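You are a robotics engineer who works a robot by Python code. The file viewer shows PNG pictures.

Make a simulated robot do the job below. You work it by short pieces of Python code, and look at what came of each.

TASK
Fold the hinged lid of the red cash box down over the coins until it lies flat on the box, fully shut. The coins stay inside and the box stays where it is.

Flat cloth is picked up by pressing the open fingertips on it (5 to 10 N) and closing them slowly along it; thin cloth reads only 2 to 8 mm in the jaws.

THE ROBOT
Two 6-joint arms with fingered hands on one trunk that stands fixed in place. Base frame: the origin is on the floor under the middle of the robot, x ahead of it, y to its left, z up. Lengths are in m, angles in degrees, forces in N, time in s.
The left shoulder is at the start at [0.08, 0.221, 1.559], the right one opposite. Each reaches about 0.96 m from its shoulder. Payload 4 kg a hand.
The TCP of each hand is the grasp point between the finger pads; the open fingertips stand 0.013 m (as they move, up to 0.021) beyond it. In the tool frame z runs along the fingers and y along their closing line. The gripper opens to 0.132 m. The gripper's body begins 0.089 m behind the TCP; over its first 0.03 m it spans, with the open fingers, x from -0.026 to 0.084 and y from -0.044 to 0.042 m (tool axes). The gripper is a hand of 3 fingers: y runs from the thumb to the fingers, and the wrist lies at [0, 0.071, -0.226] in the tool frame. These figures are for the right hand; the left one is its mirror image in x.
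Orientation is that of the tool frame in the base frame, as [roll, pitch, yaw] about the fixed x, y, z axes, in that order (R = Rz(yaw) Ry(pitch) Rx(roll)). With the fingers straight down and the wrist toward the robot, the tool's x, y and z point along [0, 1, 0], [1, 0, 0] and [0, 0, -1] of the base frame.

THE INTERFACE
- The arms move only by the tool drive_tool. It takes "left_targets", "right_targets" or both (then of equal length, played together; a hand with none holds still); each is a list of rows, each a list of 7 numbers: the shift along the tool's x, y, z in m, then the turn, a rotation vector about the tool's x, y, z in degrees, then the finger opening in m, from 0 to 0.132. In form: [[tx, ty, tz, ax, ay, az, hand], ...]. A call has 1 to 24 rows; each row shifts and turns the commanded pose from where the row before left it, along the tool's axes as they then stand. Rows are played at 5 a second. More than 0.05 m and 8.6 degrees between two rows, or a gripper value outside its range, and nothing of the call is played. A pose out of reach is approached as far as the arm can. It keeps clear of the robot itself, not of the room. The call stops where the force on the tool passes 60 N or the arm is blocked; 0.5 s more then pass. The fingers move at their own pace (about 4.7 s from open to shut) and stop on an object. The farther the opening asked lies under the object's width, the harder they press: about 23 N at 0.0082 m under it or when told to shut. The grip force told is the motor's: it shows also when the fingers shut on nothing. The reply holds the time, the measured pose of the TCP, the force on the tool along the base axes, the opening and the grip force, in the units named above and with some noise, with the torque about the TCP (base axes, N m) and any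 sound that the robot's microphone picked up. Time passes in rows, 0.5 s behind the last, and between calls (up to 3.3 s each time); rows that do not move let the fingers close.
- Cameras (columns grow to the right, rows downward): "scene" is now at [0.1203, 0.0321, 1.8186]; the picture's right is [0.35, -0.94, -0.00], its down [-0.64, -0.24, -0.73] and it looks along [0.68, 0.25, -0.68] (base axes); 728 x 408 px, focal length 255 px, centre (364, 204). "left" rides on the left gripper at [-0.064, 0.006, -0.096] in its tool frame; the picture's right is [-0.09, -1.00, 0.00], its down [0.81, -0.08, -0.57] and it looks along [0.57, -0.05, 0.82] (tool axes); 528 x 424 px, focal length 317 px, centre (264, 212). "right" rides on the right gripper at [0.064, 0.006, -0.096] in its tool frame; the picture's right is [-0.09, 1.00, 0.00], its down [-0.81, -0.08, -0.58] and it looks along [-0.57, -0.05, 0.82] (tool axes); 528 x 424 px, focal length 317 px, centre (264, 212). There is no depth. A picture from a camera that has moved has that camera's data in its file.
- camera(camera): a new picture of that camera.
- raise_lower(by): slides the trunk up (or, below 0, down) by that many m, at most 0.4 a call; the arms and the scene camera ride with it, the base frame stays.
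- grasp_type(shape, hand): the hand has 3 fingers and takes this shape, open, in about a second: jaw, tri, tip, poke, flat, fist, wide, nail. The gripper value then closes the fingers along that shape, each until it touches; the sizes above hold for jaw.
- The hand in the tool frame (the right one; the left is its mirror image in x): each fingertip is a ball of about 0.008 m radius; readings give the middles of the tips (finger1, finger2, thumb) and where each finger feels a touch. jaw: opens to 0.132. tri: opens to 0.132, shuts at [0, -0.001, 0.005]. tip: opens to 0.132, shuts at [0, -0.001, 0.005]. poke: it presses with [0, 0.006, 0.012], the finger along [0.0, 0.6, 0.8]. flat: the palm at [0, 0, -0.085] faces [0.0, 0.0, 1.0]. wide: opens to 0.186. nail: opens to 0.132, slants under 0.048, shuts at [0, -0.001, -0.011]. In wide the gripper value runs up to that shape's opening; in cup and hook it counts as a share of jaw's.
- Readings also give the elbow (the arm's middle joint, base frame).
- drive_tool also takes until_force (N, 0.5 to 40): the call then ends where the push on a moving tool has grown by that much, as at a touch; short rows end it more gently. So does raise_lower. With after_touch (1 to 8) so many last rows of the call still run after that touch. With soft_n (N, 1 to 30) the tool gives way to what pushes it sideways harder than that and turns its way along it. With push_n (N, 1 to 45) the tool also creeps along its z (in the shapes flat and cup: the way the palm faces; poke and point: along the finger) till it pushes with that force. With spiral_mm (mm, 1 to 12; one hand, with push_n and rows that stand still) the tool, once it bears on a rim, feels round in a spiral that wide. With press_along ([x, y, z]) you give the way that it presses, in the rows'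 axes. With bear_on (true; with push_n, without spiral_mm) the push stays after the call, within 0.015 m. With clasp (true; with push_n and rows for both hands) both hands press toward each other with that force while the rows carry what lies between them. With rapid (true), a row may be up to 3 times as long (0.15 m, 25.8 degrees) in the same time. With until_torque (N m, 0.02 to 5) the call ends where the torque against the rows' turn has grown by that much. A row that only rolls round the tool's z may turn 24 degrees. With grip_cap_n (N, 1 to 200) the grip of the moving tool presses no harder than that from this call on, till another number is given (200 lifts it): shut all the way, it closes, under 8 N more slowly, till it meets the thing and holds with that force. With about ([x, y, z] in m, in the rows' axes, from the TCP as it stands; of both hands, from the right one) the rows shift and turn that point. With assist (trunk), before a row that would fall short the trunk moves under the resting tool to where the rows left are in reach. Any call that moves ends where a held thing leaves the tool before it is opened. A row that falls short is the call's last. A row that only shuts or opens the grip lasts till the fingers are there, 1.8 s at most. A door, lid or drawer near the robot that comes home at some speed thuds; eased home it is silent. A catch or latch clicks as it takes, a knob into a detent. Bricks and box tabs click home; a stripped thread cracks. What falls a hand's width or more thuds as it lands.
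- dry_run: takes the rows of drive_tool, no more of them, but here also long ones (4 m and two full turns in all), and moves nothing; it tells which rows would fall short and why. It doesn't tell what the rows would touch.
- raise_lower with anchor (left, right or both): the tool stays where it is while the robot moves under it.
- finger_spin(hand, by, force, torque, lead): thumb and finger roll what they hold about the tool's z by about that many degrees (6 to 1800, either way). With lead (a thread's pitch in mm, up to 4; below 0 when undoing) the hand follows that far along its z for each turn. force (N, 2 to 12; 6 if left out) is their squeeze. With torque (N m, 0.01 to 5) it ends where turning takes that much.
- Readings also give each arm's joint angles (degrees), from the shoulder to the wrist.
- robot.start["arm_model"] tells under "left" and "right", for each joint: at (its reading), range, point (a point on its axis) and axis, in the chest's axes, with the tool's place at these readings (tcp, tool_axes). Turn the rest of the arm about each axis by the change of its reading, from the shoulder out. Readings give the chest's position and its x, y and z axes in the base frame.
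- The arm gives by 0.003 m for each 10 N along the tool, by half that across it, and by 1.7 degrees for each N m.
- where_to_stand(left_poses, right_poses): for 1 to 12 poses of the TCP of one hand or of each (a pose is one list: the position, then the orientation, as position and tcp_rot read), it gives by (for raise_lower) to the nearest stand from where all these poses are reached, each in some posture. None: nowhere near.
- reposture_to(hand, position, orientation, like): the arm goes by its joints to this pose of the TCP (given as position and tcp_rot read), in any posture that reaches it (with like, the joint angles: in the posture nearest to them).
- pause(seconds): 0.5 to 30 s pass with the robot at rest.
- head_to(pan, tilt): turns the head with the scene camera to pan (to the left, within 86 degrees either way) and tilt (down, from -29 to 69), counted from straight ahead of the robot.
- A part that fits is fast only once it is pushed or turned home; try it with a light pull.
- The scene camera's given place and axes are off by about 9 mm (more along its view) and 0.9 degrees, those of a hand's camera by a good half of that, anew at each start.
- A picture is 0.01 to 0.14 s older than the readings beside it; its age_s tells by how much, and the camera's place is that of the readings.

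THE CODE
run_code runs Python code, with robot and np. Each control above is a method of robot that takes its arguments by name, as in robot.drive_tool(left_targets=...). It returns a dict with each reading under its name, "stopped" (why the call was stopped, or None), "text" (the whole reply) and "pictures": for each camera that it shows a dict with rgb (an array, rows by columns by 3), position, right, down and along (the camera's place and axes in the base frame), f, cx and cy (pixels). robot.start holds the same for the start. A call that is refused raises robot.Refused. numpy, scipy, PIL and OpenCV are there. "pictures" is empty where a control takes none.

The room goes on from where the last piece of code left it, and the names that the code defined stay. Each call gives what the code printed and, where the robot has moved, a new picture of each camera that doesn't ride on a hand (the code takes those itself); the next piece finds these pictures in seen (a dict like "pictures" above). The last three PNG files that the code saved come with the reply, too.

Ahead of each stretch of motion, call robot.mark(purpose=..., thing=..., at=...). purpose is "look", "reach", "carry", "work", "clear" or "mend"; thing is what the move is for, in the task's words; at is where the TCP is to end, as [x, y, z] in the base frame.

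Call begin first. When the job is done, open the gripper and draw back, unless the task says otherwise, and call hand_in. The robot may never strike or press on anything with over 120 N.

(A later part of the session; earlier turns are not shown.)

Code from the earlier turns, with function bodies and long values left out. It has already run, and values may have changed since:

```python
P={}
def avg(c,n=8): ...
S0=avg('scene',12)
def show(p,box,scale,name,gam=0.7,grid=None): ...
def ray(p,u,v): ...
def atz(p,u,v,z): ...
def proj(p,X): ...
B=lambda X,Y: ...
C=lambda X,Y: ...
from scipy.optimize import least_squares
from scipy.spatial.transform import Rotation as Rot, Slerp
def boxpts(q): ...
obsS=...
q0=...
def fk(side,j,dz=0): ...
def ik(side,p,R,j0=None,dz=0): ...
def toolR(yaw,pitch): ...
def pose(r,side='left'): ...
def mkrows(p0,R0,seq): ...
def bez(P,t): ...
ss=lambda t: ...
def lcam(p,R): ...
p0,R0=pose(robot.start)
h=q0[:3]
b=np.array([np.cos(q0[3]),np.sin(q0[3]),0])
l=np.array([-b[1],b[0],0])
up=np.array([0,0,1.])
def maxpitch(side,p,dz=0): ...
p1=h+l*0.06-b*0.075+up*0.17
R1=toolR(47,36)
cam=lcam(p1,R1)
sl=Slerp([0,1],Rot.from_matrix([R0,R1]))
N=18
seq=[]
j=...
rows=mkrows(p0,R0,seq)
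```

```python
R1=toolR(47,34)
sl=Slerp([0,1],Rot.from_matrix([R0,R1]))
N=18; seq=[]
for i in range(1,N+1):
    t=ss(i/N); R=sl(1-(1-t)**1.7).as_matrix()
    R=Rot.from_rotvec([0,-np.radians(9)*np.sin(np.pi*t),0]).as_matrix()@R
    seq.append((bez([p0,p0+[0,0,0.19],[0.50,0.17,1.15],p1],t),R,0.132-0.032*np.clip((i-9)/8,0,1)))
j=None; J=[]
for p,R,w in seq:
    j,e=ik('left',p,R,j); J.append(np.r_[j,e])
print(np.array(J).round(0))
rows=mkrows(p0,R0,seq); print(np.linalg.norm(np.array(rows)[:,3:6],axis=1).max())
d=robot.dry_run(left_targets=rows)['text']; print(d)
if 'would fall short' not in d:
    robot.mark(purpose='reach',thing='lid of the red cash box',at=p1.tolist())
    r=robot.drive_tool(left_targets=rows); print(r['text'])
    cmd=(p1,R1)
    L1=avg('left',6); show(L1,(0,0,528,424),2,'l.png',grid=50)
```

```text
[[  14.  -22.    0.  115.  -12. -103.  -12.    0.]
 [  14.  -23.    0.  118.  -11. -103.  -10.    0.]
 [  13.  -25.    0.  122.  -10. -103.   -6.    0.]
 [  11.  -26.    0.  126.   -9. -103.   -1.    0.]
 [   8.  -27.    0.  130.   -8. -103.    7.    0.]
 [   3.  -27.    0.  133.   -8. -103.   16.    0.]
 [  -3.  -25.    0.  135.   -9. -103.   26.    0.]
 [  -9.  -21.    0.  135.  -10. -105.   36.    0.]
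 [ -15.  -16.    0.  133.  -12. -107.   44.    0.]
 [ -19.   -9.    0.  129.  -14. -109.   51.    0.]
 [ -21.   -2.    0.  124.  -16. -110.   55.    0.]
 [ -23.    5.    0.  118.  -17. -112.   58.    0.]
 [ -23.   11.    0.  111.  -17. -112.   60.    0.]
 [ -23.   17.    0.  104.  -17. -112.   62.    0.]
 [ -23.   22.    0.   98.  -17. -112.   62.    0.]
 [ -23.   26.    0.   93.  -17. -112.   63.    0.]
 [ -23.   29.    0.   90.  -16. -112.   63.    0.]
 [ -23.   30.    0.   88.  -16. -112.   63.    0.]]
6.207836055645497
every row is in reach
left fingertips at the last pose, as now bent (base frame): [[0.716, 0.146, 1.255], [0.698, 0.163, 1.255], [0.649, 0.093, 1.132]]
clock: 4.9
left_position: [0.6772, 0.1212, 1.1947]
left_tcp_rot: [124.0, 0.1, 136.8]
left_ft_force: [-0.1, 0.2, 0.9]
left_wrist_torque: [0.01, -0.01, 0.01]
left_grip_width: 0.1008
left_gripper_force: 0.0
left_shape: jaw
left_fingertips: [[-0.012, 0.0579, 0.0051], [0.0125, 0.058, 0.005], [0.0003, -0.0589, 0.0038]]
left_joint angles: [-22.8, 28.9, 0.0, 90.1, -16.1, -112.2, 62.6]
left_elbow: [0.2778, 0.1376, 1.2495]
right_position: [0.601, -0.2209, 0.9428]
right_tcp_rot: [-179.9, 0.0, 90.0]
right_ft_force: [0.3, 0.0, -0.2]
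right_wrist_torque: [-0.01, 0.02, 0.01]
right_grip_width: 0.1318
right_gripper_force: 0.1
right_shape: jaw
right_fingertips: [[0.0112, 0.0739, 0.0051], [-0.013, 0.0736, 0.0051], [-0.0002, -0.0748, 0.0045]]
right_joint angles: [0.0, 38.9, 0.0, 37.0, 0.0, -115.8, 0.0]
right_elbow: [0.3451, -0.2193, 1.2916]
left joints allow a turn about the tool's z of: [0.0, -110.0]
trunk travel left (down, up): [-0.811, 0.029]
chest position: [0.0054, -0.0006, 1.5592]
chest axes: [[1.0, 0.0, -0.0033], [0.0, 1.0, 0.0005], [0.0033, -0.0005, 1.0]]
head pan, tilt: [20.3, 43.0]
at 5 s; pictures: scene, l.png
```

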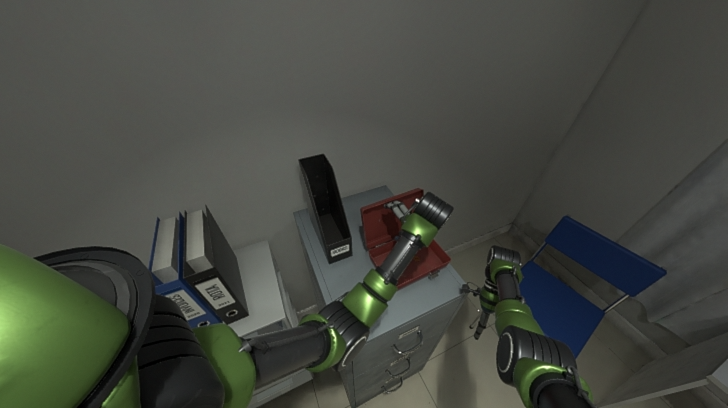

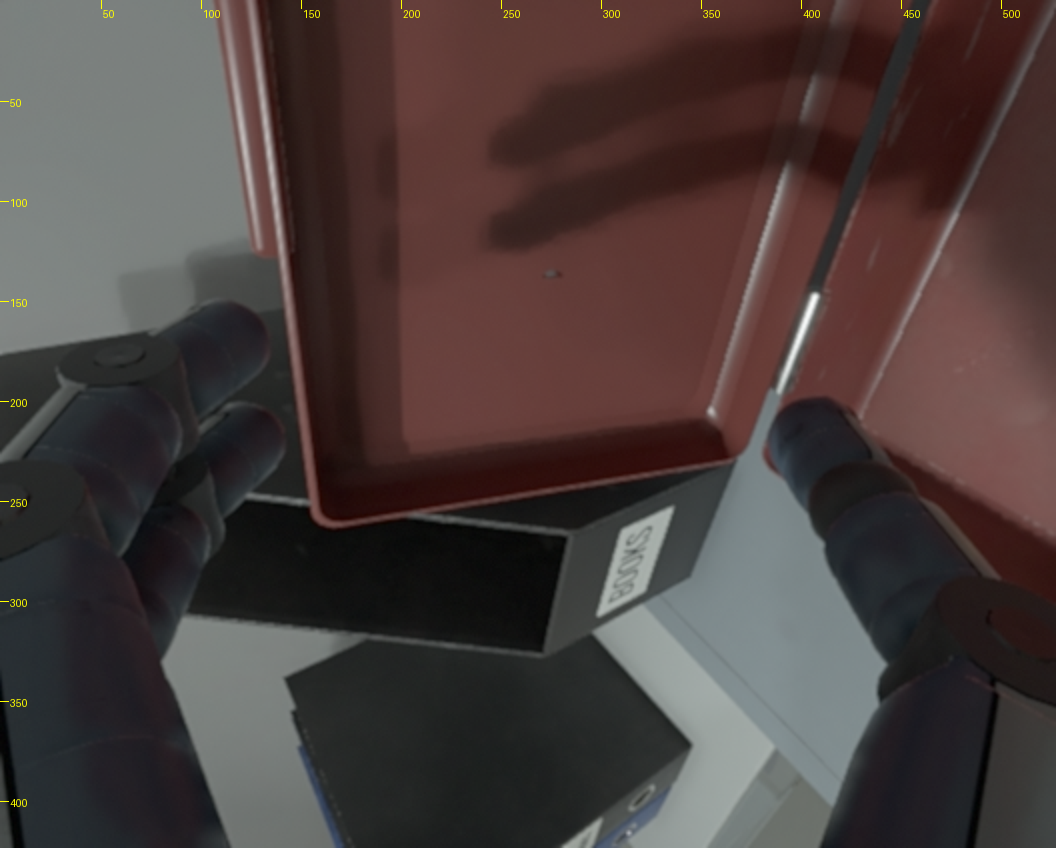

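```python
print({k:v for k,v in L1.items() if k!='rgb'})
def tri(a,ua,b_,ub):
    o1,d1=ray(a,*ua); o2,d2=ray(b_,*ub)
    t=np.linalg.lstsq(np.stack([d1,-d2],1),o2-o1,rcond=None)[0]; A=o1+d1*t[0]; Bq=o2+d2*t[1]; return (A+Bq)/2,np.linalg.norm(A-Bq),np.degrees(np.arccos(d1@d2))
H2=lambda X,Y:(X/2,Y/2)
print('ltL',tri(S0,obsS['ltL'],L1,H2(314,530)))
print('lbL',tri(S0,obsS['lbL'],L1,H2(744,459)))
print('file front top R',tri(S0,B(323,388),L1,H2(568,533)))
print('file front top L',tri(S0,B(231,420),L1,H2(544,655)))
print('file front bot R',tri(S0,B(331,462),L1,H2(737,463)))
print('file front bot L',tri(S0,B(239,496),L1,H2(691,577)))
show(L1,(90,0,230,140),7,'a.png',grid=10)
show(L1,(330,110,470,250),7,'b.png',grid=10)
show(S0,(355,182,430,217),15,'c.png',grid=10)
```

```text
{'position': array([0.671 , 0.0225, 1.2544]), 'right': array([-0.3122, -0.4707, -0.8252]), 'down': array([-0.9496,  0.1807,  0.2562]), 'along': array([ 0.0284,  0.8636, -0.5033]), 'f': 317.1, 'cx': 264.0, 'cy': 212.0, 'age_s': 0.043}
ltL (array([0.6719, 0.2412, 1.2229]), np.float64(0.017420541775974022), np.float64(69.42521424392227))
lbL (array([0.6438, 0.2057, 1.0688]), np.float64(0.01941621346532442), np.float64(49.981597021592755))
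file front top R (array([0.6341, 0.2692, 1.1178]), np.float64(0.02039317637260331), np.float64(58.08493444719719))
file front top L (array([0.5718, 0.3268, 1.1211]), np.float64(0.022318435075415404), np.float64(63.13900361070119))
file front bot R (array([0.6333, 0.2626, 1.0137]), np.float64(0.02059738845149372), np.float64(46.79025493013645))
file front bot L (array([0.57 , 0.328, 1.012]), np.float64(0.021310690530902687), np.float64(51.96367318314574))
at 5 s; pictures: a.png, b.png, c.png
```

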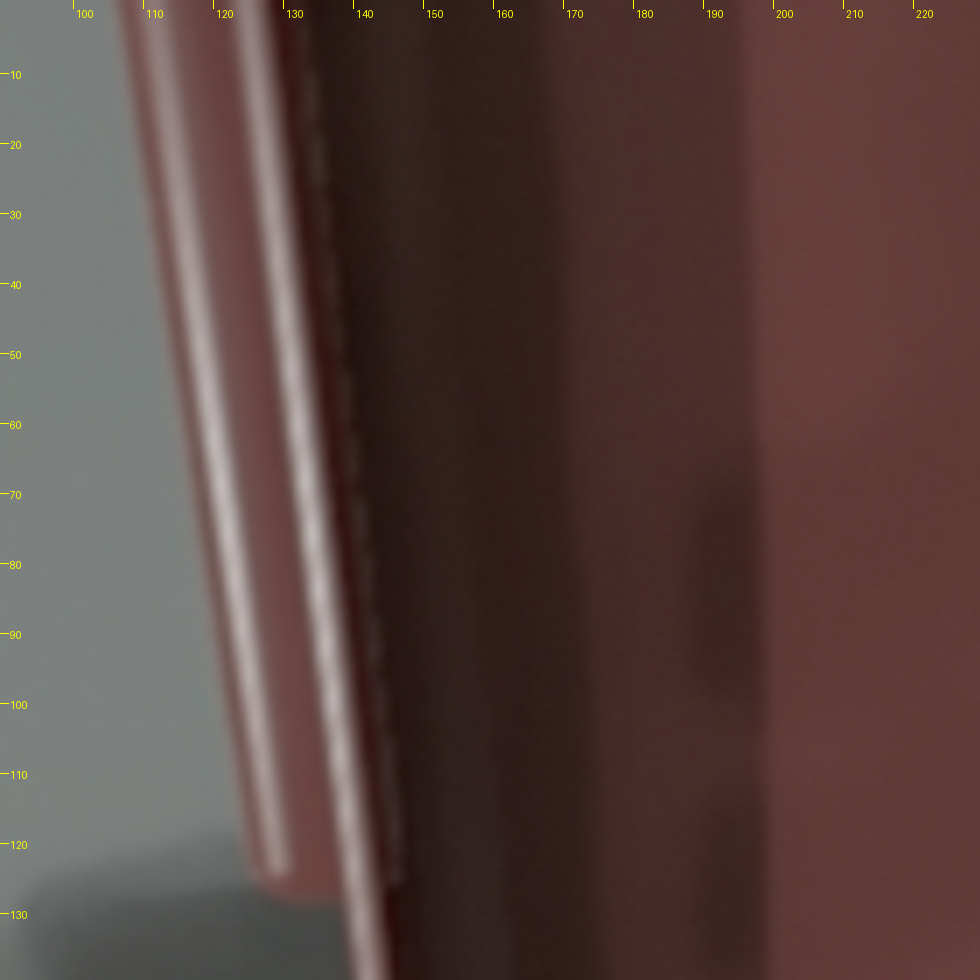

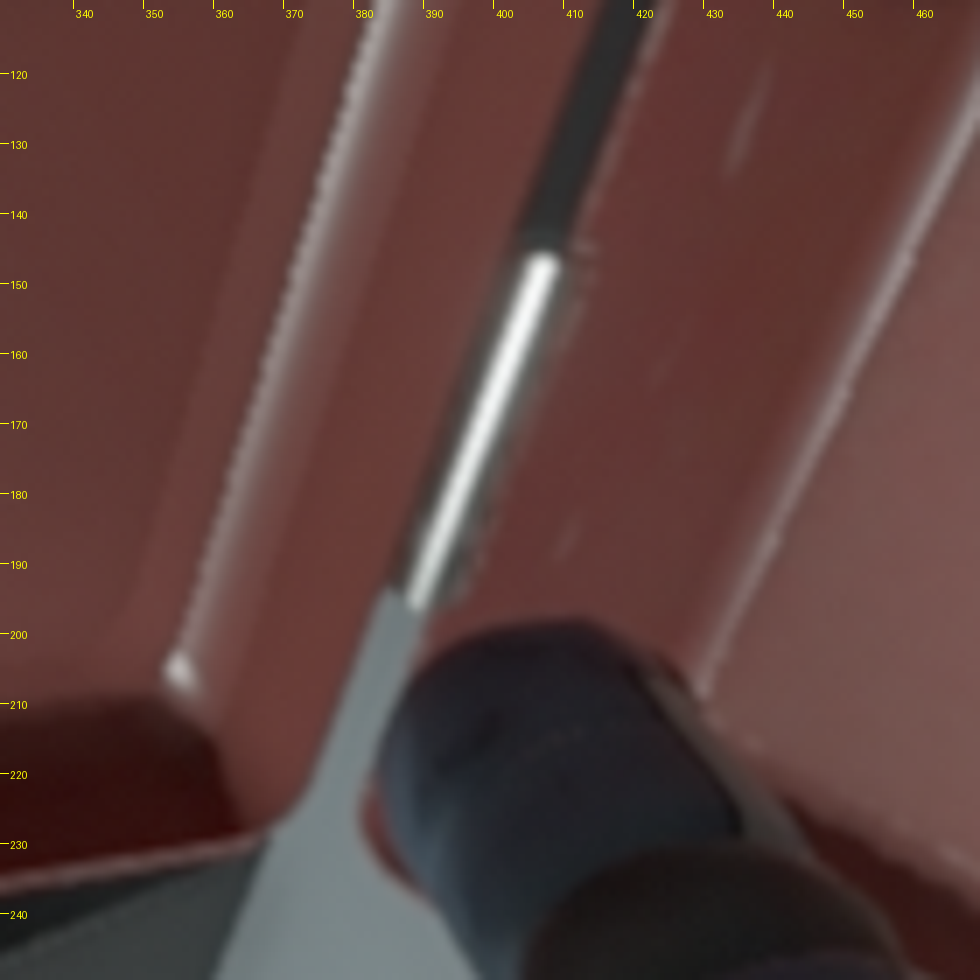

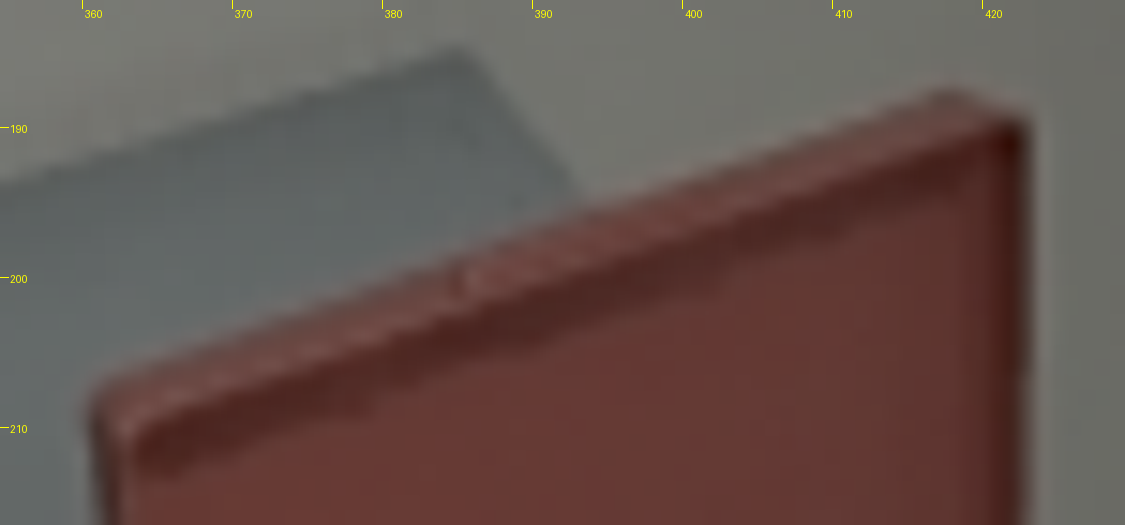

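```python
from PIL import ImageDraw
S1=avg('scene',12); print({k:v for k,v in S1.items() if k!='rgb'})
r=robot.camera(camera='left'); 
rr=r if 'left_position' in r else None; print(r['text'][:600])
def overlay(p,box,scale,name,pts=(),lines=(),rad=None):
    im=show(p,box,scale,name,grid=10 if box[2]-box[0]<200 else 50); d=ImageDraw.Draw(im)
    T=lambda X:(proj(p,X)-box[:2])*scale
    for X in pts:
        u,v=T(X); R=2 if rad is None else rad*p['f']*scale/((X-p['position'])@p['along'])
        d.ellipse([u-R,v-R,u+R,v+R],outline='cyan')
    for A,B_ in lines: d.line([*T(A),*T(B_)],fill='cyan')
    im.save(name)
pl=np.array([0.6772,0.1212,1.1947]); Rl=Rot.from_euler('xyz',[124.0,0.05,136.9],degrees=True).as_matrix()
tl=[pl+Rl@np.array(t) for t in [[-0.012, 0.058, 0.005], [0.012, 0.058, 0.005], [0.0, -0.0589, 0.004]]]
pr=np.array([0.601,-0.2209,0.9428]); Rr=Rot.from_euler('xyz',[-179.9,0,90],degrees=True).as_matrix()
tr=[pr+Rr@np.array(t) for t in [[0.012, 0.0739, 0.0051], [-0.012, 0.0736, 0.0051], [0, -0.0748, 0.0045],[0.064,0.006,-0.096]]]
overlay(S1,(370,180,460,250),12,'a.png',tl+[L1['position']],rad=0.008)
overlay(S1,(445,270,525,350),12,'b.png',tr,rad=0.008)
overlay(L1,(0,0,528,424),2,'c.png',tl,rad=0.008)
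print([proj(S1,t) for t in tl+tr]); print([proj(L1,t) for t in tl])
```

```text
{'position': array([0.1225, 0.031 , 1.8184]), 'right': array([ 0.3465, -0.938 , -0.0016]), 'down': array([-0.6428, -0.2362, -0.7288]), 'along': array([ 0.6832,  0.2536, -0.6848]), 'f': 255.1, 'cx': 364.0, 'cy': 204.0, 'age_s': 0.023}
taken
[array([395.7674, 209.4424]), array([389.3787, 211.8043]), array([400.844 , 243.8699]), array([479.8914, 299.2827]), array([486.9475, 301.5759]), array([482.2507, 342.2189]), array([471.8123, 297.9495])]
[array([102.701 , 152.9374]), array([114.8533, 209.8901]), array([418.8342, 208.9906])]
at 5 s; pictures: a.png, b.png, c.png
```

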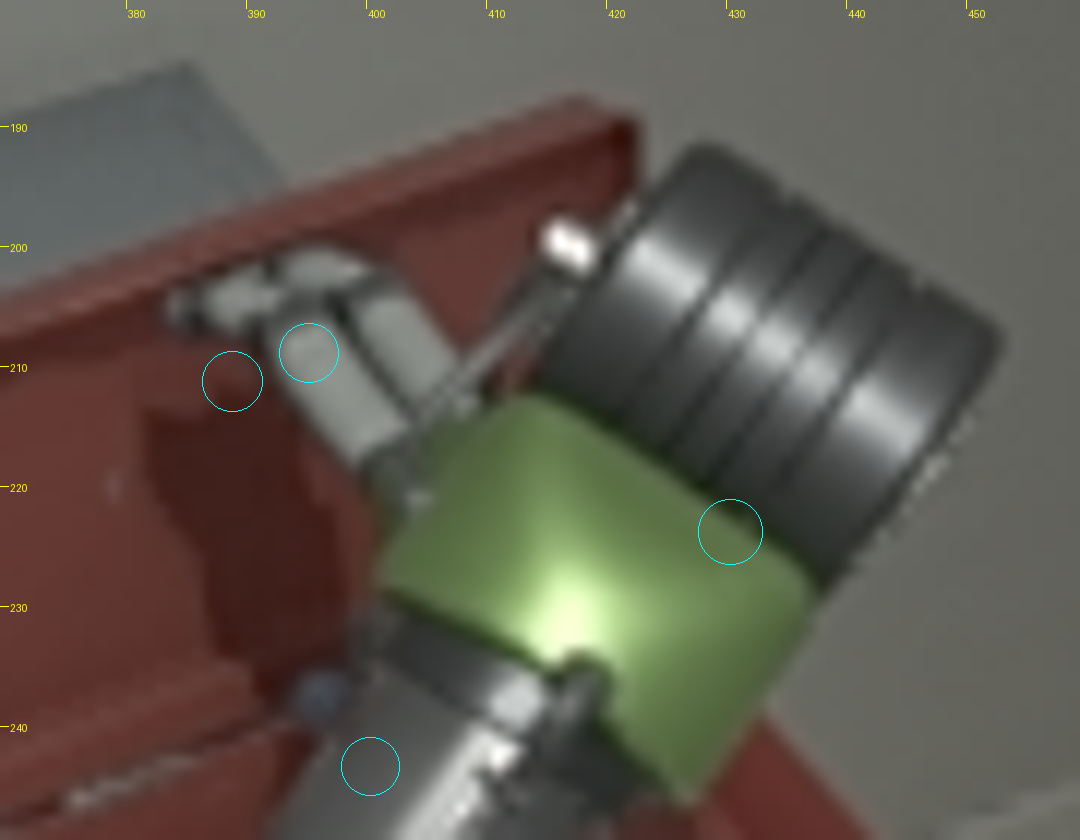

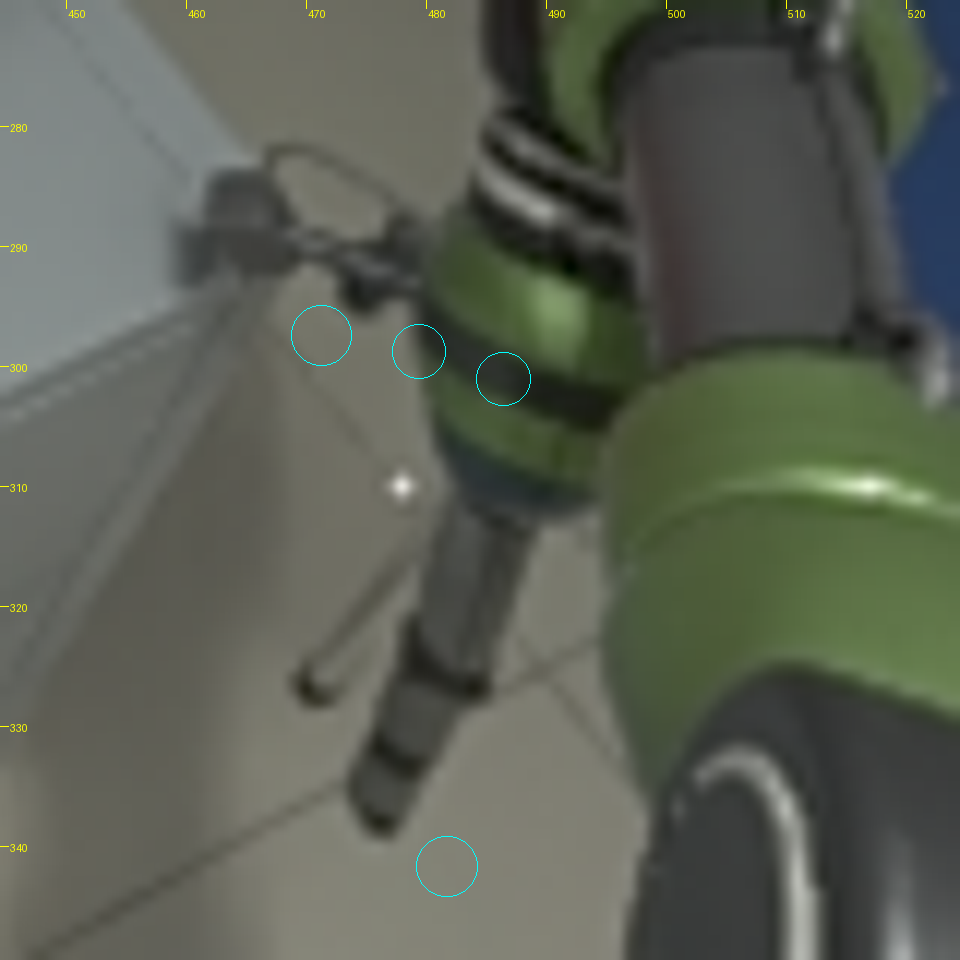

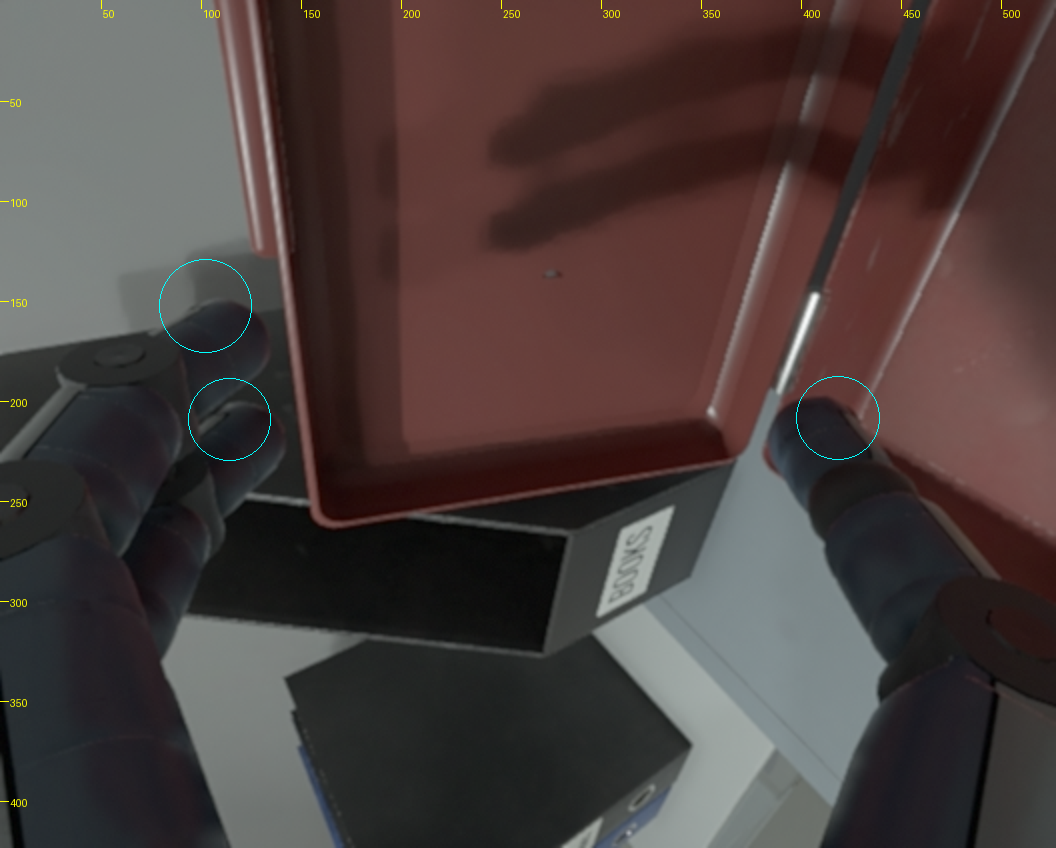

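```python
def corr(p,c):
    M=np.stack([p['right'],p['down'],p['along']],1); M2=M@Rot.from_rotvec(c[3:]).as_matrix()
    q=dict(p); q['position']=np.array(p['position'])+M@c[:3]; q['right'],q['down'],q['along']=M2.T; return q
def dline(p,A,B_,uv):
    o=p['position']; n=np.cross(A-o,B_-o); n/=np.linalg.norm(n); return (ray(p,*uv)[1]@n)*p['f']
tl0=[p0+R0@np.array(t) for t in [[-0.012,0.074,0.005],[0.012,0.074,0.005],[0,-0.0747,0.004]]]
fileobs=[(B(323,388),H2(568,533)),(B(231,420),H2(544,655)),(B(331,462),H2(737,463)),(B(239,496),H2(691,577))]
def resid(x,ret=False):
    q=x[:10]; cs=x[10:16]; cl=x[16:22]; F=x[22:34].reshape(4,3)
    s0,s1,l1,l0=corr(S0,cs),corr(S1,cs),corr(L1,cl),corr(P['left'],cl); o=boxpts(q); R={}
    R['box']=np.concatenate([proj(s0,o[k])-v for k,v in obsS.items()])/0.9
    R['stips']=np.r_[proj(s1,tl[1])-(370+192/12,180+308/12),proj(s1,tl[2])-(370+320/12,180+695/12),proj(s1,tr[2])-(445+380/12,270+808/12)]/0.6
    R['ltips']=np.r_[proj(l1,tl[0])-(111,172),proj(l1,tl[1])-(122.5,221),proj(l1,tl[2])-(405,219),proj(l0,tl0[0])-(67,168),proj(l0,tl0[1])-(84,219),proj(l0,tl0[2])-(444,223)]/3
    hh=q[:3]; ll=np.array([-np.sin(q[3]),np.cos(q[3]),0])
    R['lines']=np.array([dline(l1,o['ltL'],o['ltR'],H2(245,0)),dline(l1,o['ltL'],o['ltR'],H2(310,505)),
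       dline(l1,o['ltL'],o['lbL'],H2(340,528)),dline(l1,o['ltL'],o['lbL'],H2(720,464)),
       dline(l1,o['lbL'],o['lbR'],H2(912,0)),dline(l1,o['lbL'],o['lbR'],H2(753,435)),
       dline(l1,hh,hh+ll,(330+545/7,110+260/7)),dline(l1,hh,hh+ll,(330+425/7,110+600/7)),
       dline(l1,o['rbL'],o['rbR'],H2(932,0)),dline(l1,o['rbL'],o['rbR'],H2(770,440)),
       dline(l1,o['rbL'],o['rfL'],(330+400/7,110+888/7)),
       dline(l1,o['bbL'],o['bbR'],H2(1048,0))/3,dline(l1,o['bbL'],o['bbR'],H2(862,415))/3,
       dline(l1,o['bbL'],o['bfL'],H2(1050,525))/3])/1.5
    R['file']=np.concatenate([np.r_[(proj(s0,F[i])-a)/0.8,(proj(l1,F[i])-c)/1.5] for i,(a,c) in enumerate(fileobs)])
    R['fz']=np.r_[F[2,2]-(q[2]-q[6]),F[3,2]-(q[2]-q[6]),F[0,2]-F[1,2],F[0,:2]-F[2,:2],F[1,:2]-F[3,:2]]/0.002
    R['prior']=np.r_[cs[:3]/[.005,.005,.009],cs[3:]/np.radians(.7),cl[:3]/[.003,.003,.006],cl[3:]/np.radians(.4)]
    return R if ret else np.concatenate(list(R.values()))
x0=np.r_[q0,np.zeros(12),np.concatenate([tri(S0,a,L1,c)[0] for a,c in fileobs])]
f=least_squares(resid,x0,x_scale=0.01); x1=f.x; q1=x1[:10]; cs=x1[10:16]; cl=x1[16:22]
print(q1,np.degrees(q1[[3,7]])); print('sd',np.sqrt(np.diag(np.linalg.inv(f.jac.T@f.jac)))[:10]); print(cs[:3],np.degrees(cs[3:]),cl[:3],np.degrees(cl[3:]))
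for k,v in resid(x1,True).items(): print(k,v.round(1))
o=boxpts(q1); print(o); print(x1[22:].reshape(4,3))
def edges(q):
    o=boxpts(q); return [(o[a],o[b_]) for a,b_ in [('ltL','lbL'),('ltR','lbR'),('ltL','loL'),('ltR','loR'),('rbL','rfL'),('rbR','rfR'),('rfL','bfL'),('rfR','bfR'),('bbL','bfL')]]+[(o[k+'L'],o[k+'L']*.4+o[k+'R']*.6) for k in('lt','lo','lb','rb','rf','bb')]
overlay(corr(S0,cs),(350,180,470,300),8,'a.png',lines=edges(q1))
overlay(corr(L1,cl),(0,0,528,424),2,'c.png',tl,rad=0.008,lines=[e for i,e in enumerate(edges(q1)) if i not in(1,3,5,7)])
```

```text
[0.7277 0.1102 1.0612 0.8238 0.2384 0.1606 0.0543 1.8325 0.0224 0.004 ] [ 47.1992 104.9962]
sd [0.0015 0.0015 0.002  0.0064 0.0025 0.0017 0.0024 0.0129 0.004  0.0007]
[0.0042 0.0067 0.0043] [-0.7503  0.5829 -0.4667] [ 0.0009 -0.0041 -0.0087] [ 0.076  -0.0666  0.2169]
box [ 0.3 -0.5 -0.7 -0.5 -0.2 -0.1  0.9 -2.5 -0.7  2.7  1.  -0.1 -0.4 -0.5
  0.  -0.6  0.7 -0.5 -0.5  0.3  0.5 -0.3 -0.6 -1.9  1.3  2. ]
stips [-0.7  1.5  0.2  1.6 -0.2 -0.7]
ltips [ 0.5 -0.9  0.2 -0.   0.6  0.  -0.7 -0.3 -1.1  0.1 -0.3 -0. ]
lines [ 0.1 -1.3  0.  -0.5  0.5 -0.4 -0.4 -0.8 -1.  -0.3 -0.2  0.9  1.2 -1.8]
file [ 0.8 -0.3  0.1  0.4 -0.5  0.5  0.1 -0.  -0.6 -0.2 -0.2 -0.2  0.1 -0.3
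  0.2 -0.3]
fz [-0.1  0.2 -0.2  0.3  0.5  0.4 -0.2]
prior [ 0.8  1.3  0.5 -1.1  0.8 -0.7  0.3 -1.4 -1.5  0.2 -0.2  0.5]
{'rbL': array([0.6376, 0.1883, 1.0612]), 'rfL': array([0.5284, 0.0704, 1.0612]), 'bfL': array([0.5284, 0.0704, 1.0069]), 'bbL': array([0.6376, 0.1883, 1.0069]), 'ltL': array([0.6692, 0.2224, 1.2201]), 'loL': array([0.6839, 0.2383, 1.2143]), 'lbL': array([0.641 , 0.1919, 1.065 ]), 'rbR': array([0.8125, 0.0263, 1.0612]), 'rfR': array([ 0.7033, -0.0915,  1.0612]), 'bfR': array([ 0.7033, -0.0915,  1.0069]), 'bbR': array([0.8125, 0.0263, 1.0069]), 'ltR': array([0.8441, 0.0604, 1.2201]), 'loR': array([0.8588, 0.0763, 1.2143]), 'lbR': array([0.8159, 0.0299, 1.065 ])}
[[0.6316 0.253  1.1161]
 [0.5687 0.3141 1.1166]
 [0.6311 0.2519 1.0066]
 [0.5679 0.3144 1.0073]]
at 5 s; pictures: a.png, c.png
```

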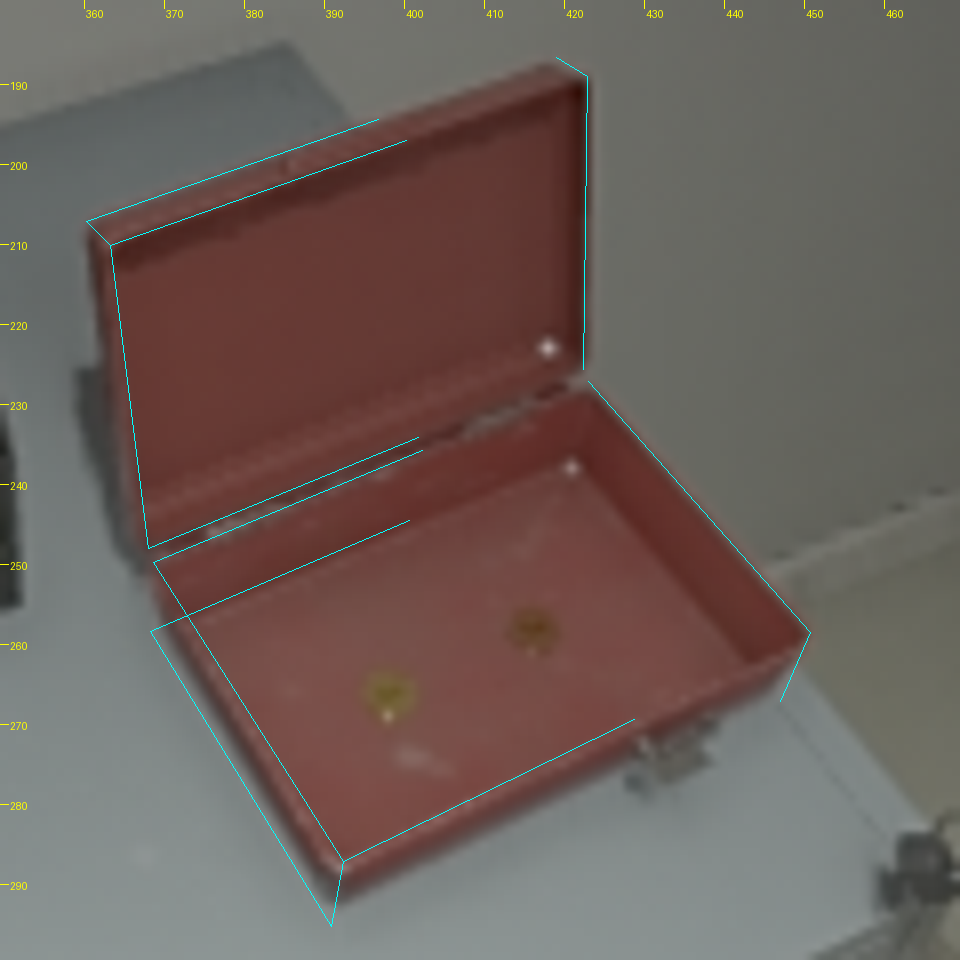

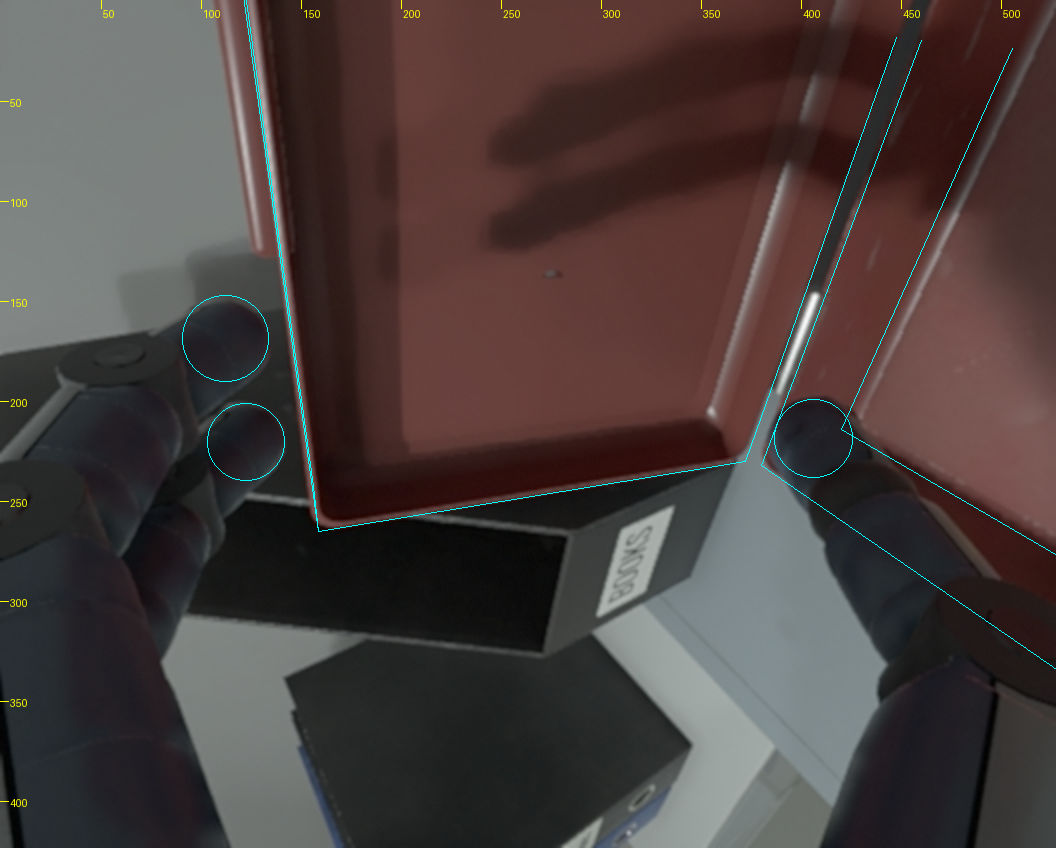

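```python
h=q1[:3]; b=np.array([np.cos(q1[3]),np.sin(q1[3]),0]); l=np.array([-b[1],b[0],0])
MB=np.stack([b,l,up],1); tobox=lambda X:MB.T@(np.array(X)-h); frombox=lambda v:h+MB@np.array(v)
def onplane(p,uv,X,n):
    o,d=ray(p,*uv); return o+d*((X-o)@n)/(d@n)
l1=corr(L1,cl); s0=corr(S0,cs)
print('tcp',tobox(pl))
for nm,uv,x in[('f dip',H2(118,355),-0.021),('f pip',H2(-15,505),-0.022),('f inner',H2(182,435),-0.012),('f inner2',H2(162,650),-0.012),('f inner3',H2(230,848),-0.012),('th ip',H2(1020,630),-0.011),('th dip',H2(865,495),-0.009),('th inner',H2(825,540),0),('th inner2',H2(878,690),0),('th inner3',H2(820,848),0)]:
    print(nm,Rl.T@(onplane(l1,uv,pl+Rl[:,0]*x,Rl[:,0])-pl))
th=q1[7]; e=-b*np.cos(th)+up*np.sin(th); n=b*np.sin(th)+up*np.cos(th)
X=onplane(l1,(125.5,128),h+n*0.002,n); print('lip r,s',(X-h)@e,(X-h)@l)
for uv in [C(715,835),C(795,820),C(795,860),C(740,885),C(710,885)]: print('key',tobox(atz(s0,*uv,1.04)),tobox(atz(s0,*uv,1.01)))
def maxpitch(side,p,dz=0,yaw=47):
    ok=[]; j=[-22.8, 28.9, 0.0, 90.1, -16.1, -112.2, 62.6]
    for pt in range(10,72,2):
        j,e=ik(side,p,toolR(yaw,pt),j,dz)
        if e<0.5 and abs(j[5])<114 and j[3]>18: ok.append(pt)
        else: break
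    return max(ok) if ok else None
for s,yaw in((0.055,47),(0.0,47),(-0.055,47),(0.055,60)):
    print(s,yaw,[maxpitch('left',h+l*s+0.16*(-b*np.cos(np.radians(th))+up*np.sin(np.radians(th))),yaw=yaw) for th in(108,90,70,50,30,5)])
show(S0,(415,260,450,290),28,'a.png',grid=5)
```

```text
tcp [-0.0262  0.0446  0.1335]
f dip [-0.021   0.0629 -0.0186]
f pip [-0.022   0.0589 -0.0521]
f inner [-0.012   0.0528 -0.0251]
f inner2 [-0.012   0.0391 -0.0612]
f inner3 [-0.012   0.0256 -0.0789]
th ip [-0.011  -0.0602 -0.0514]
th dip [-0.009  -0.0533 -0.0245]
th inner [ 0.     -0.0494 -0.0259]
th inner2 [ 0.     -0.0456 -0.0534]
th inner3 [ 0.     -0.0304 -0.0723]
lip r,s 0.17093353865748917 0.0307627329927964
key [-0.1651 -0.0291 -0.0212] [-0.1531 -0.0454 -0.0512]
key [-0.1736 -0.0605 -0.0212] [-0.1619 -0.078  -0.0512]
key [-0.1872 -0.0495 -0.0212] [-0.176  -0.0666 -0.0512]
key [-0.1862 -0.0244 -0.0212] [-0.175  -0.0405 -0.0512]
key [-0.1812 -0.0144 -0.0212] [-0.1698 -0.0301 -0.0512]
0.055 47 [40, 32, 30, 32, 40, 66]
0.0 47 [54, 42, 38, 42, 54, 70]
-0.055 47 [64, 70, 62, 68, 70, 70]
0.055 60 [42, 32, 28, 30, 42, 70]
at 5 s; pictures: a.png
```

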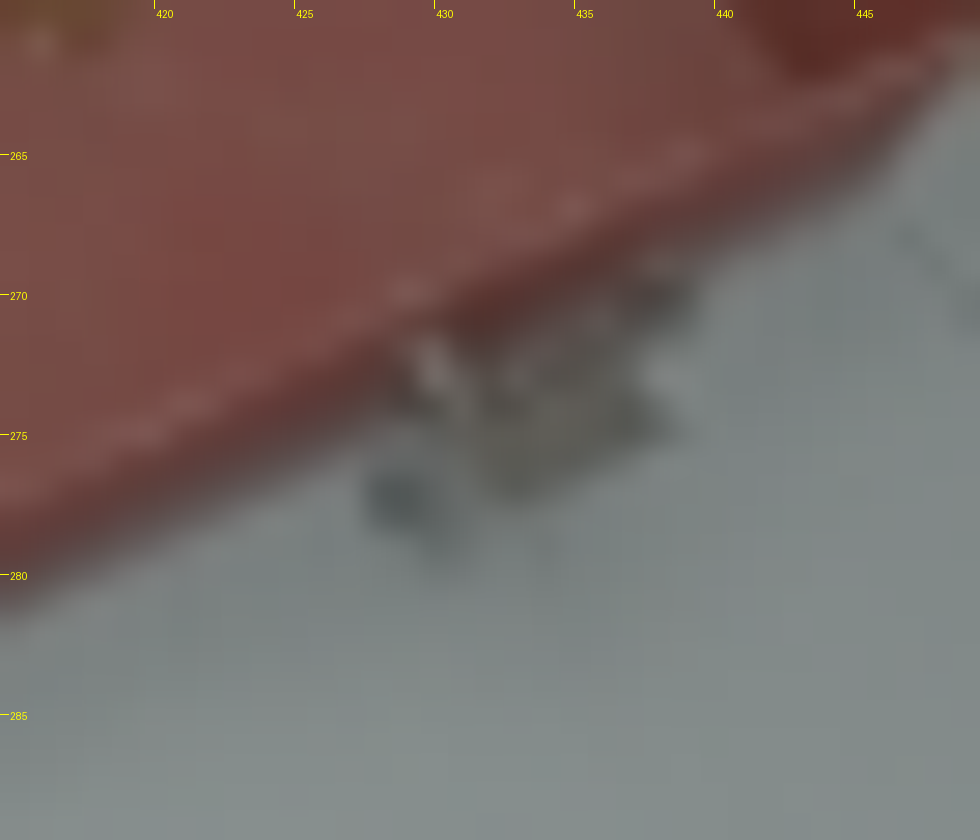

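```python
YAW=np.degrees(q1[3])
def lid2(r_,n_,th):
    t=np.radians(th); return np.array([-r_*np.cos(t)+n_*np.sin(t),r_*np.sin(t)+n_*np.cos(t)])
def from_tip(bz,s,pitch,w,thumb=False):
    R=toolR(YAW,pitch); off=np.array([0,-w/2-0.009,0.004]) if thumb else np.array([0,w/2+0.008,0.005])
    return frombox([bz[0],s,bz[1]])-R@off,R,w
def check(seq,start):
    j=[-22.8, 28.9, 0.0, 90.1, -16.1, -112.2, 62.6]
    for p,R,w in seq:
        j,e=ik('left',p,R,j)
        f_=tobox(p+R@[0,w/2+.008,.005]); t_=tobox(p+R@[0,-w/2-.009,.004])
        c=[(R.T@(frombox([x[0],0,x[1]])-p))[1:].round(3) for x in(lid2(.172,.003,105),lid2(.165,.021,105))]
        print('f',f_.round(3),'t',t_[[0,2]].round(3),'n_t %.3f'%(t_[[0,2]]@lid2(0,1,105)),'w %.3f'%w,'j5 %.1f e %.1f'%(j[5],e),*c)
    rows=mkrows(*start,seq); print(np.linalg.norm(np.array(rows)[:,:3],axis=1).round(3),np.linalg.norm(np.array(rows)[:,3:6],axis=1).max())
    print(robot.dry_run(left_targets=rows)['text']); return rows
from scipy.interpolate import PchipInterpolator as PC
f0=tobox(cmd[0]+cmd[1]@[0,0.058,0.005])
K=np.array([[0,f0[0],f0[2],f0[1],34,0.1],
 [4,0.046,0.186,0.022,36,0.1],
 [7,0.078,0.170,0.010,42,0.09],
 [10,*lid2(0.157,0.046,105),0.008,48,0.075],
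 [13,*lid2(0.153,0.036,103),0.008,46,0.06],
 [17,*lid2(0.153,0.034,94),0.008,41,0.05]])
sp=PC(K[:,0],K[:,1:])
seq=[from_tip(v[:2],v[2],v[3],v[4]) for v in sp(np.arange(1,18))]
rows=check(seq,cmd)
l0=corr(P['left'],cl); print(R0.T@(onplane(l0,(36,180),p0+R0[:,0]*-0.021,R0[:,0])-p0))
```

```text
f [0.019 0.038 0.183] t [-0.048  0.087] n_t -0.069 w 0.100 j5 -111.3 e 0.0 [0.06  0.039] [0.059 0.058]
f [0.027 0.032 0.185] t [-0.04   0.089] n_t -0.062 w 0.100 j5 -110.8 e 0.0 [0.053 0.033] [0.053 0.052]
f [0.036 0.027 0.186] t [-0.032  0.091] n_t -0.054 w 0.100 j5 -110.3 e 0.0 [0.048 0.026] [0.047 0.045]
f [0.046 0.022 0.186] t [-0.024  0.092] n_t -0.047 w 0.100 j5 -109.8 e 0.0 [0.042 0.018] [0.042 0.038]
f [0.058 0.017 0.183] t [-0.013  0.093] n_t -0.037 w 0.098 j5 -109.3 e 0.0 [0.037 0.008] [0.037 0.027]
f [0.07  0.013 0.177] t [-0.002  0.092] n_t -0.026 w 0.094 j5 -108.8 e 0.0 [ 0.032 -0.005] [0.033 0.014]
f [0.078 0.01  0.17 ] t [0.006 0.091] n_t -0.018 w 0.090 j5 -108.6 e 0.0 [ 0.029 -0.015] [0.031 0.005]
f [0.082 0.009 0.159] t [0.009 0.087] n_t -0.014 w 0.085 j5 -108.4 e 0.0 [ 0.031 -0.024] [ 0.034 -0.005]
f [0.084 0.008 0.146] t [0.012 0.08 ] n_t -0.009 w 0.080 j5 -107.9 e 0.0 [ 0.035 -0.034] [ 0.038 -0.015]
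f [0.085 0.008 0.14 ] t [0.016 0.079] n_t -0.005 w 0.075 j5 -107.7 e 0.0 [ 0.035 -0.039] [ 0.039 -0.02 ]
f [0.082 0.008 0.14 ] t [0.018 0.082] n_t -0.004 w 0.070 j5 -107.8 e 0.0 [ 0.034 -0.037] [ 0.038 -0.018]
f [0.076 0.008 0.14 ] t [0.016 0.086] n_t -0.007 w 0.064 j5 -108.0 e 0.0 [ 0.036 -0.033] [ 0.04  -0.014]
f [0.069 0.008 0.141] t [0.013 0.088] n_t -0.010 w 0.060 j5 -108.2 e 0.0 [ 0.039 -0.028] [ 0.042 -0.009]
f [0.064 0.008 0.142] t [0.011 0.091] n_t -0.013 w 0.057 j5 -108.3 e 0.0 [ 0.041 -0.023] [ 0.044 -0.004]
f [0.058 0.008 0.144] t [0.008 0.094] n_t -0.017 w 0.054 j5 -108.4 e 0.0 [ 0.043 -0.017] [0.046 0.002]
f [0.051 0.008 0.147] t [0.004 0.097] n_t -0.021 w 0.052 j5 -108.5 e 0.0 [ 0.045 -0.01 ] [0.047 0.009]
f [0.045 0.008 0.15 ] t [-0.   0.1] n_t -0.026 w 0.050 j5 -108.6 e 0.0 [ 0.046 -0.003] [0.048 0.016]
[0.011 0.01  0.01  0.01  0.012 0.013 0.009 0.009 0.01  0.004 0.002 0.004
 0.005 0.005 0.005 0.006 0.006] 2.4444444444444478
every row is in reach
left fingertips at the last pose, as now bent (base frame): [[0.771, 0.152, 1.232], [0.753, 0.168, 1.232], [0.709, 0.103, 1.144]]
[-0.021   0.0673 -0.0198]
at 5 s; pictures: scene
```

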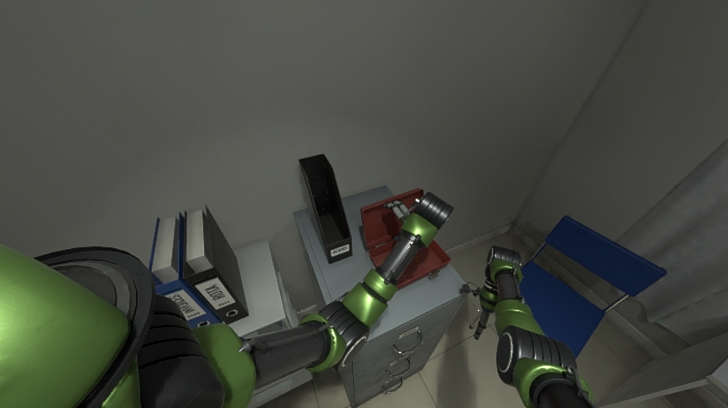

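```python
def brief(r):
    print('\n'.join(x for x in r['text'].split('\n') if not x.startswith(('right','chest axes','head','trunk')))); print('stopped',r['stopped'])
robot.mark(purpose='reach',thing='lid of the red cash box',at=seq[-1][0].tolist())
r=robot.drive_tool(left_targets=rows); brief(r); cmd=seq[-1][:2]
L2=avg('left',6); S2=avg('scene',8)
def qth(t): q=q1.copy(); q[7]=np.radians(t); return q
def ledges(q):
    o=boxpts(q); return [(o[a],o[c]) for a,c in [('ltL','lbL'),('ltL','loL'),('rbL','rfL'),('rfL','bfL')]]+[(o[k+'L'],o[k+'L']*.6+o[k+'R']*.4) for k in('lt','lo','lb','rb','rf')]
overlay(corr(S2,cs),(330,160,490,320),6,'a.png',lines=edges(qth(94)))
overlay(corr(L2,cl),(0,0,528,424),2,'c.png',lines=ledges(qth(94)))
```

```text
clock: 8.9
left_position: [0.7328, 0.1295, 1.1916]
left_tcp_rot: [131.1, 0.1, 137.2]
left_ft_force: [0.1, 0.5, -0.8]
left_wrist_torque: [0.0, 0.03, -0.01]
left_grip_width: 0.0499
left_gripper_force: 0.0
left_shape: jaw
left_fingertips: [[-0.0118, 0.0335, 0.0059], [0.0127, 0.0337, 0.0064], [-0.0001, -0.0335, 0.0037]]
left_joint angles: [-17.7, 38.8, 0.0, 75.1, -8.5, -109.6, 61.7]
left_elbow: [0.3301, 0.138, 1.2907]
left joints allow a turn about the tool's z of: [10.0, -110.0]
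chest position: [0.0058, -0.0005, 1.5592]
stopped None
at 9 s; pictures: scene, a.png, c.png
```

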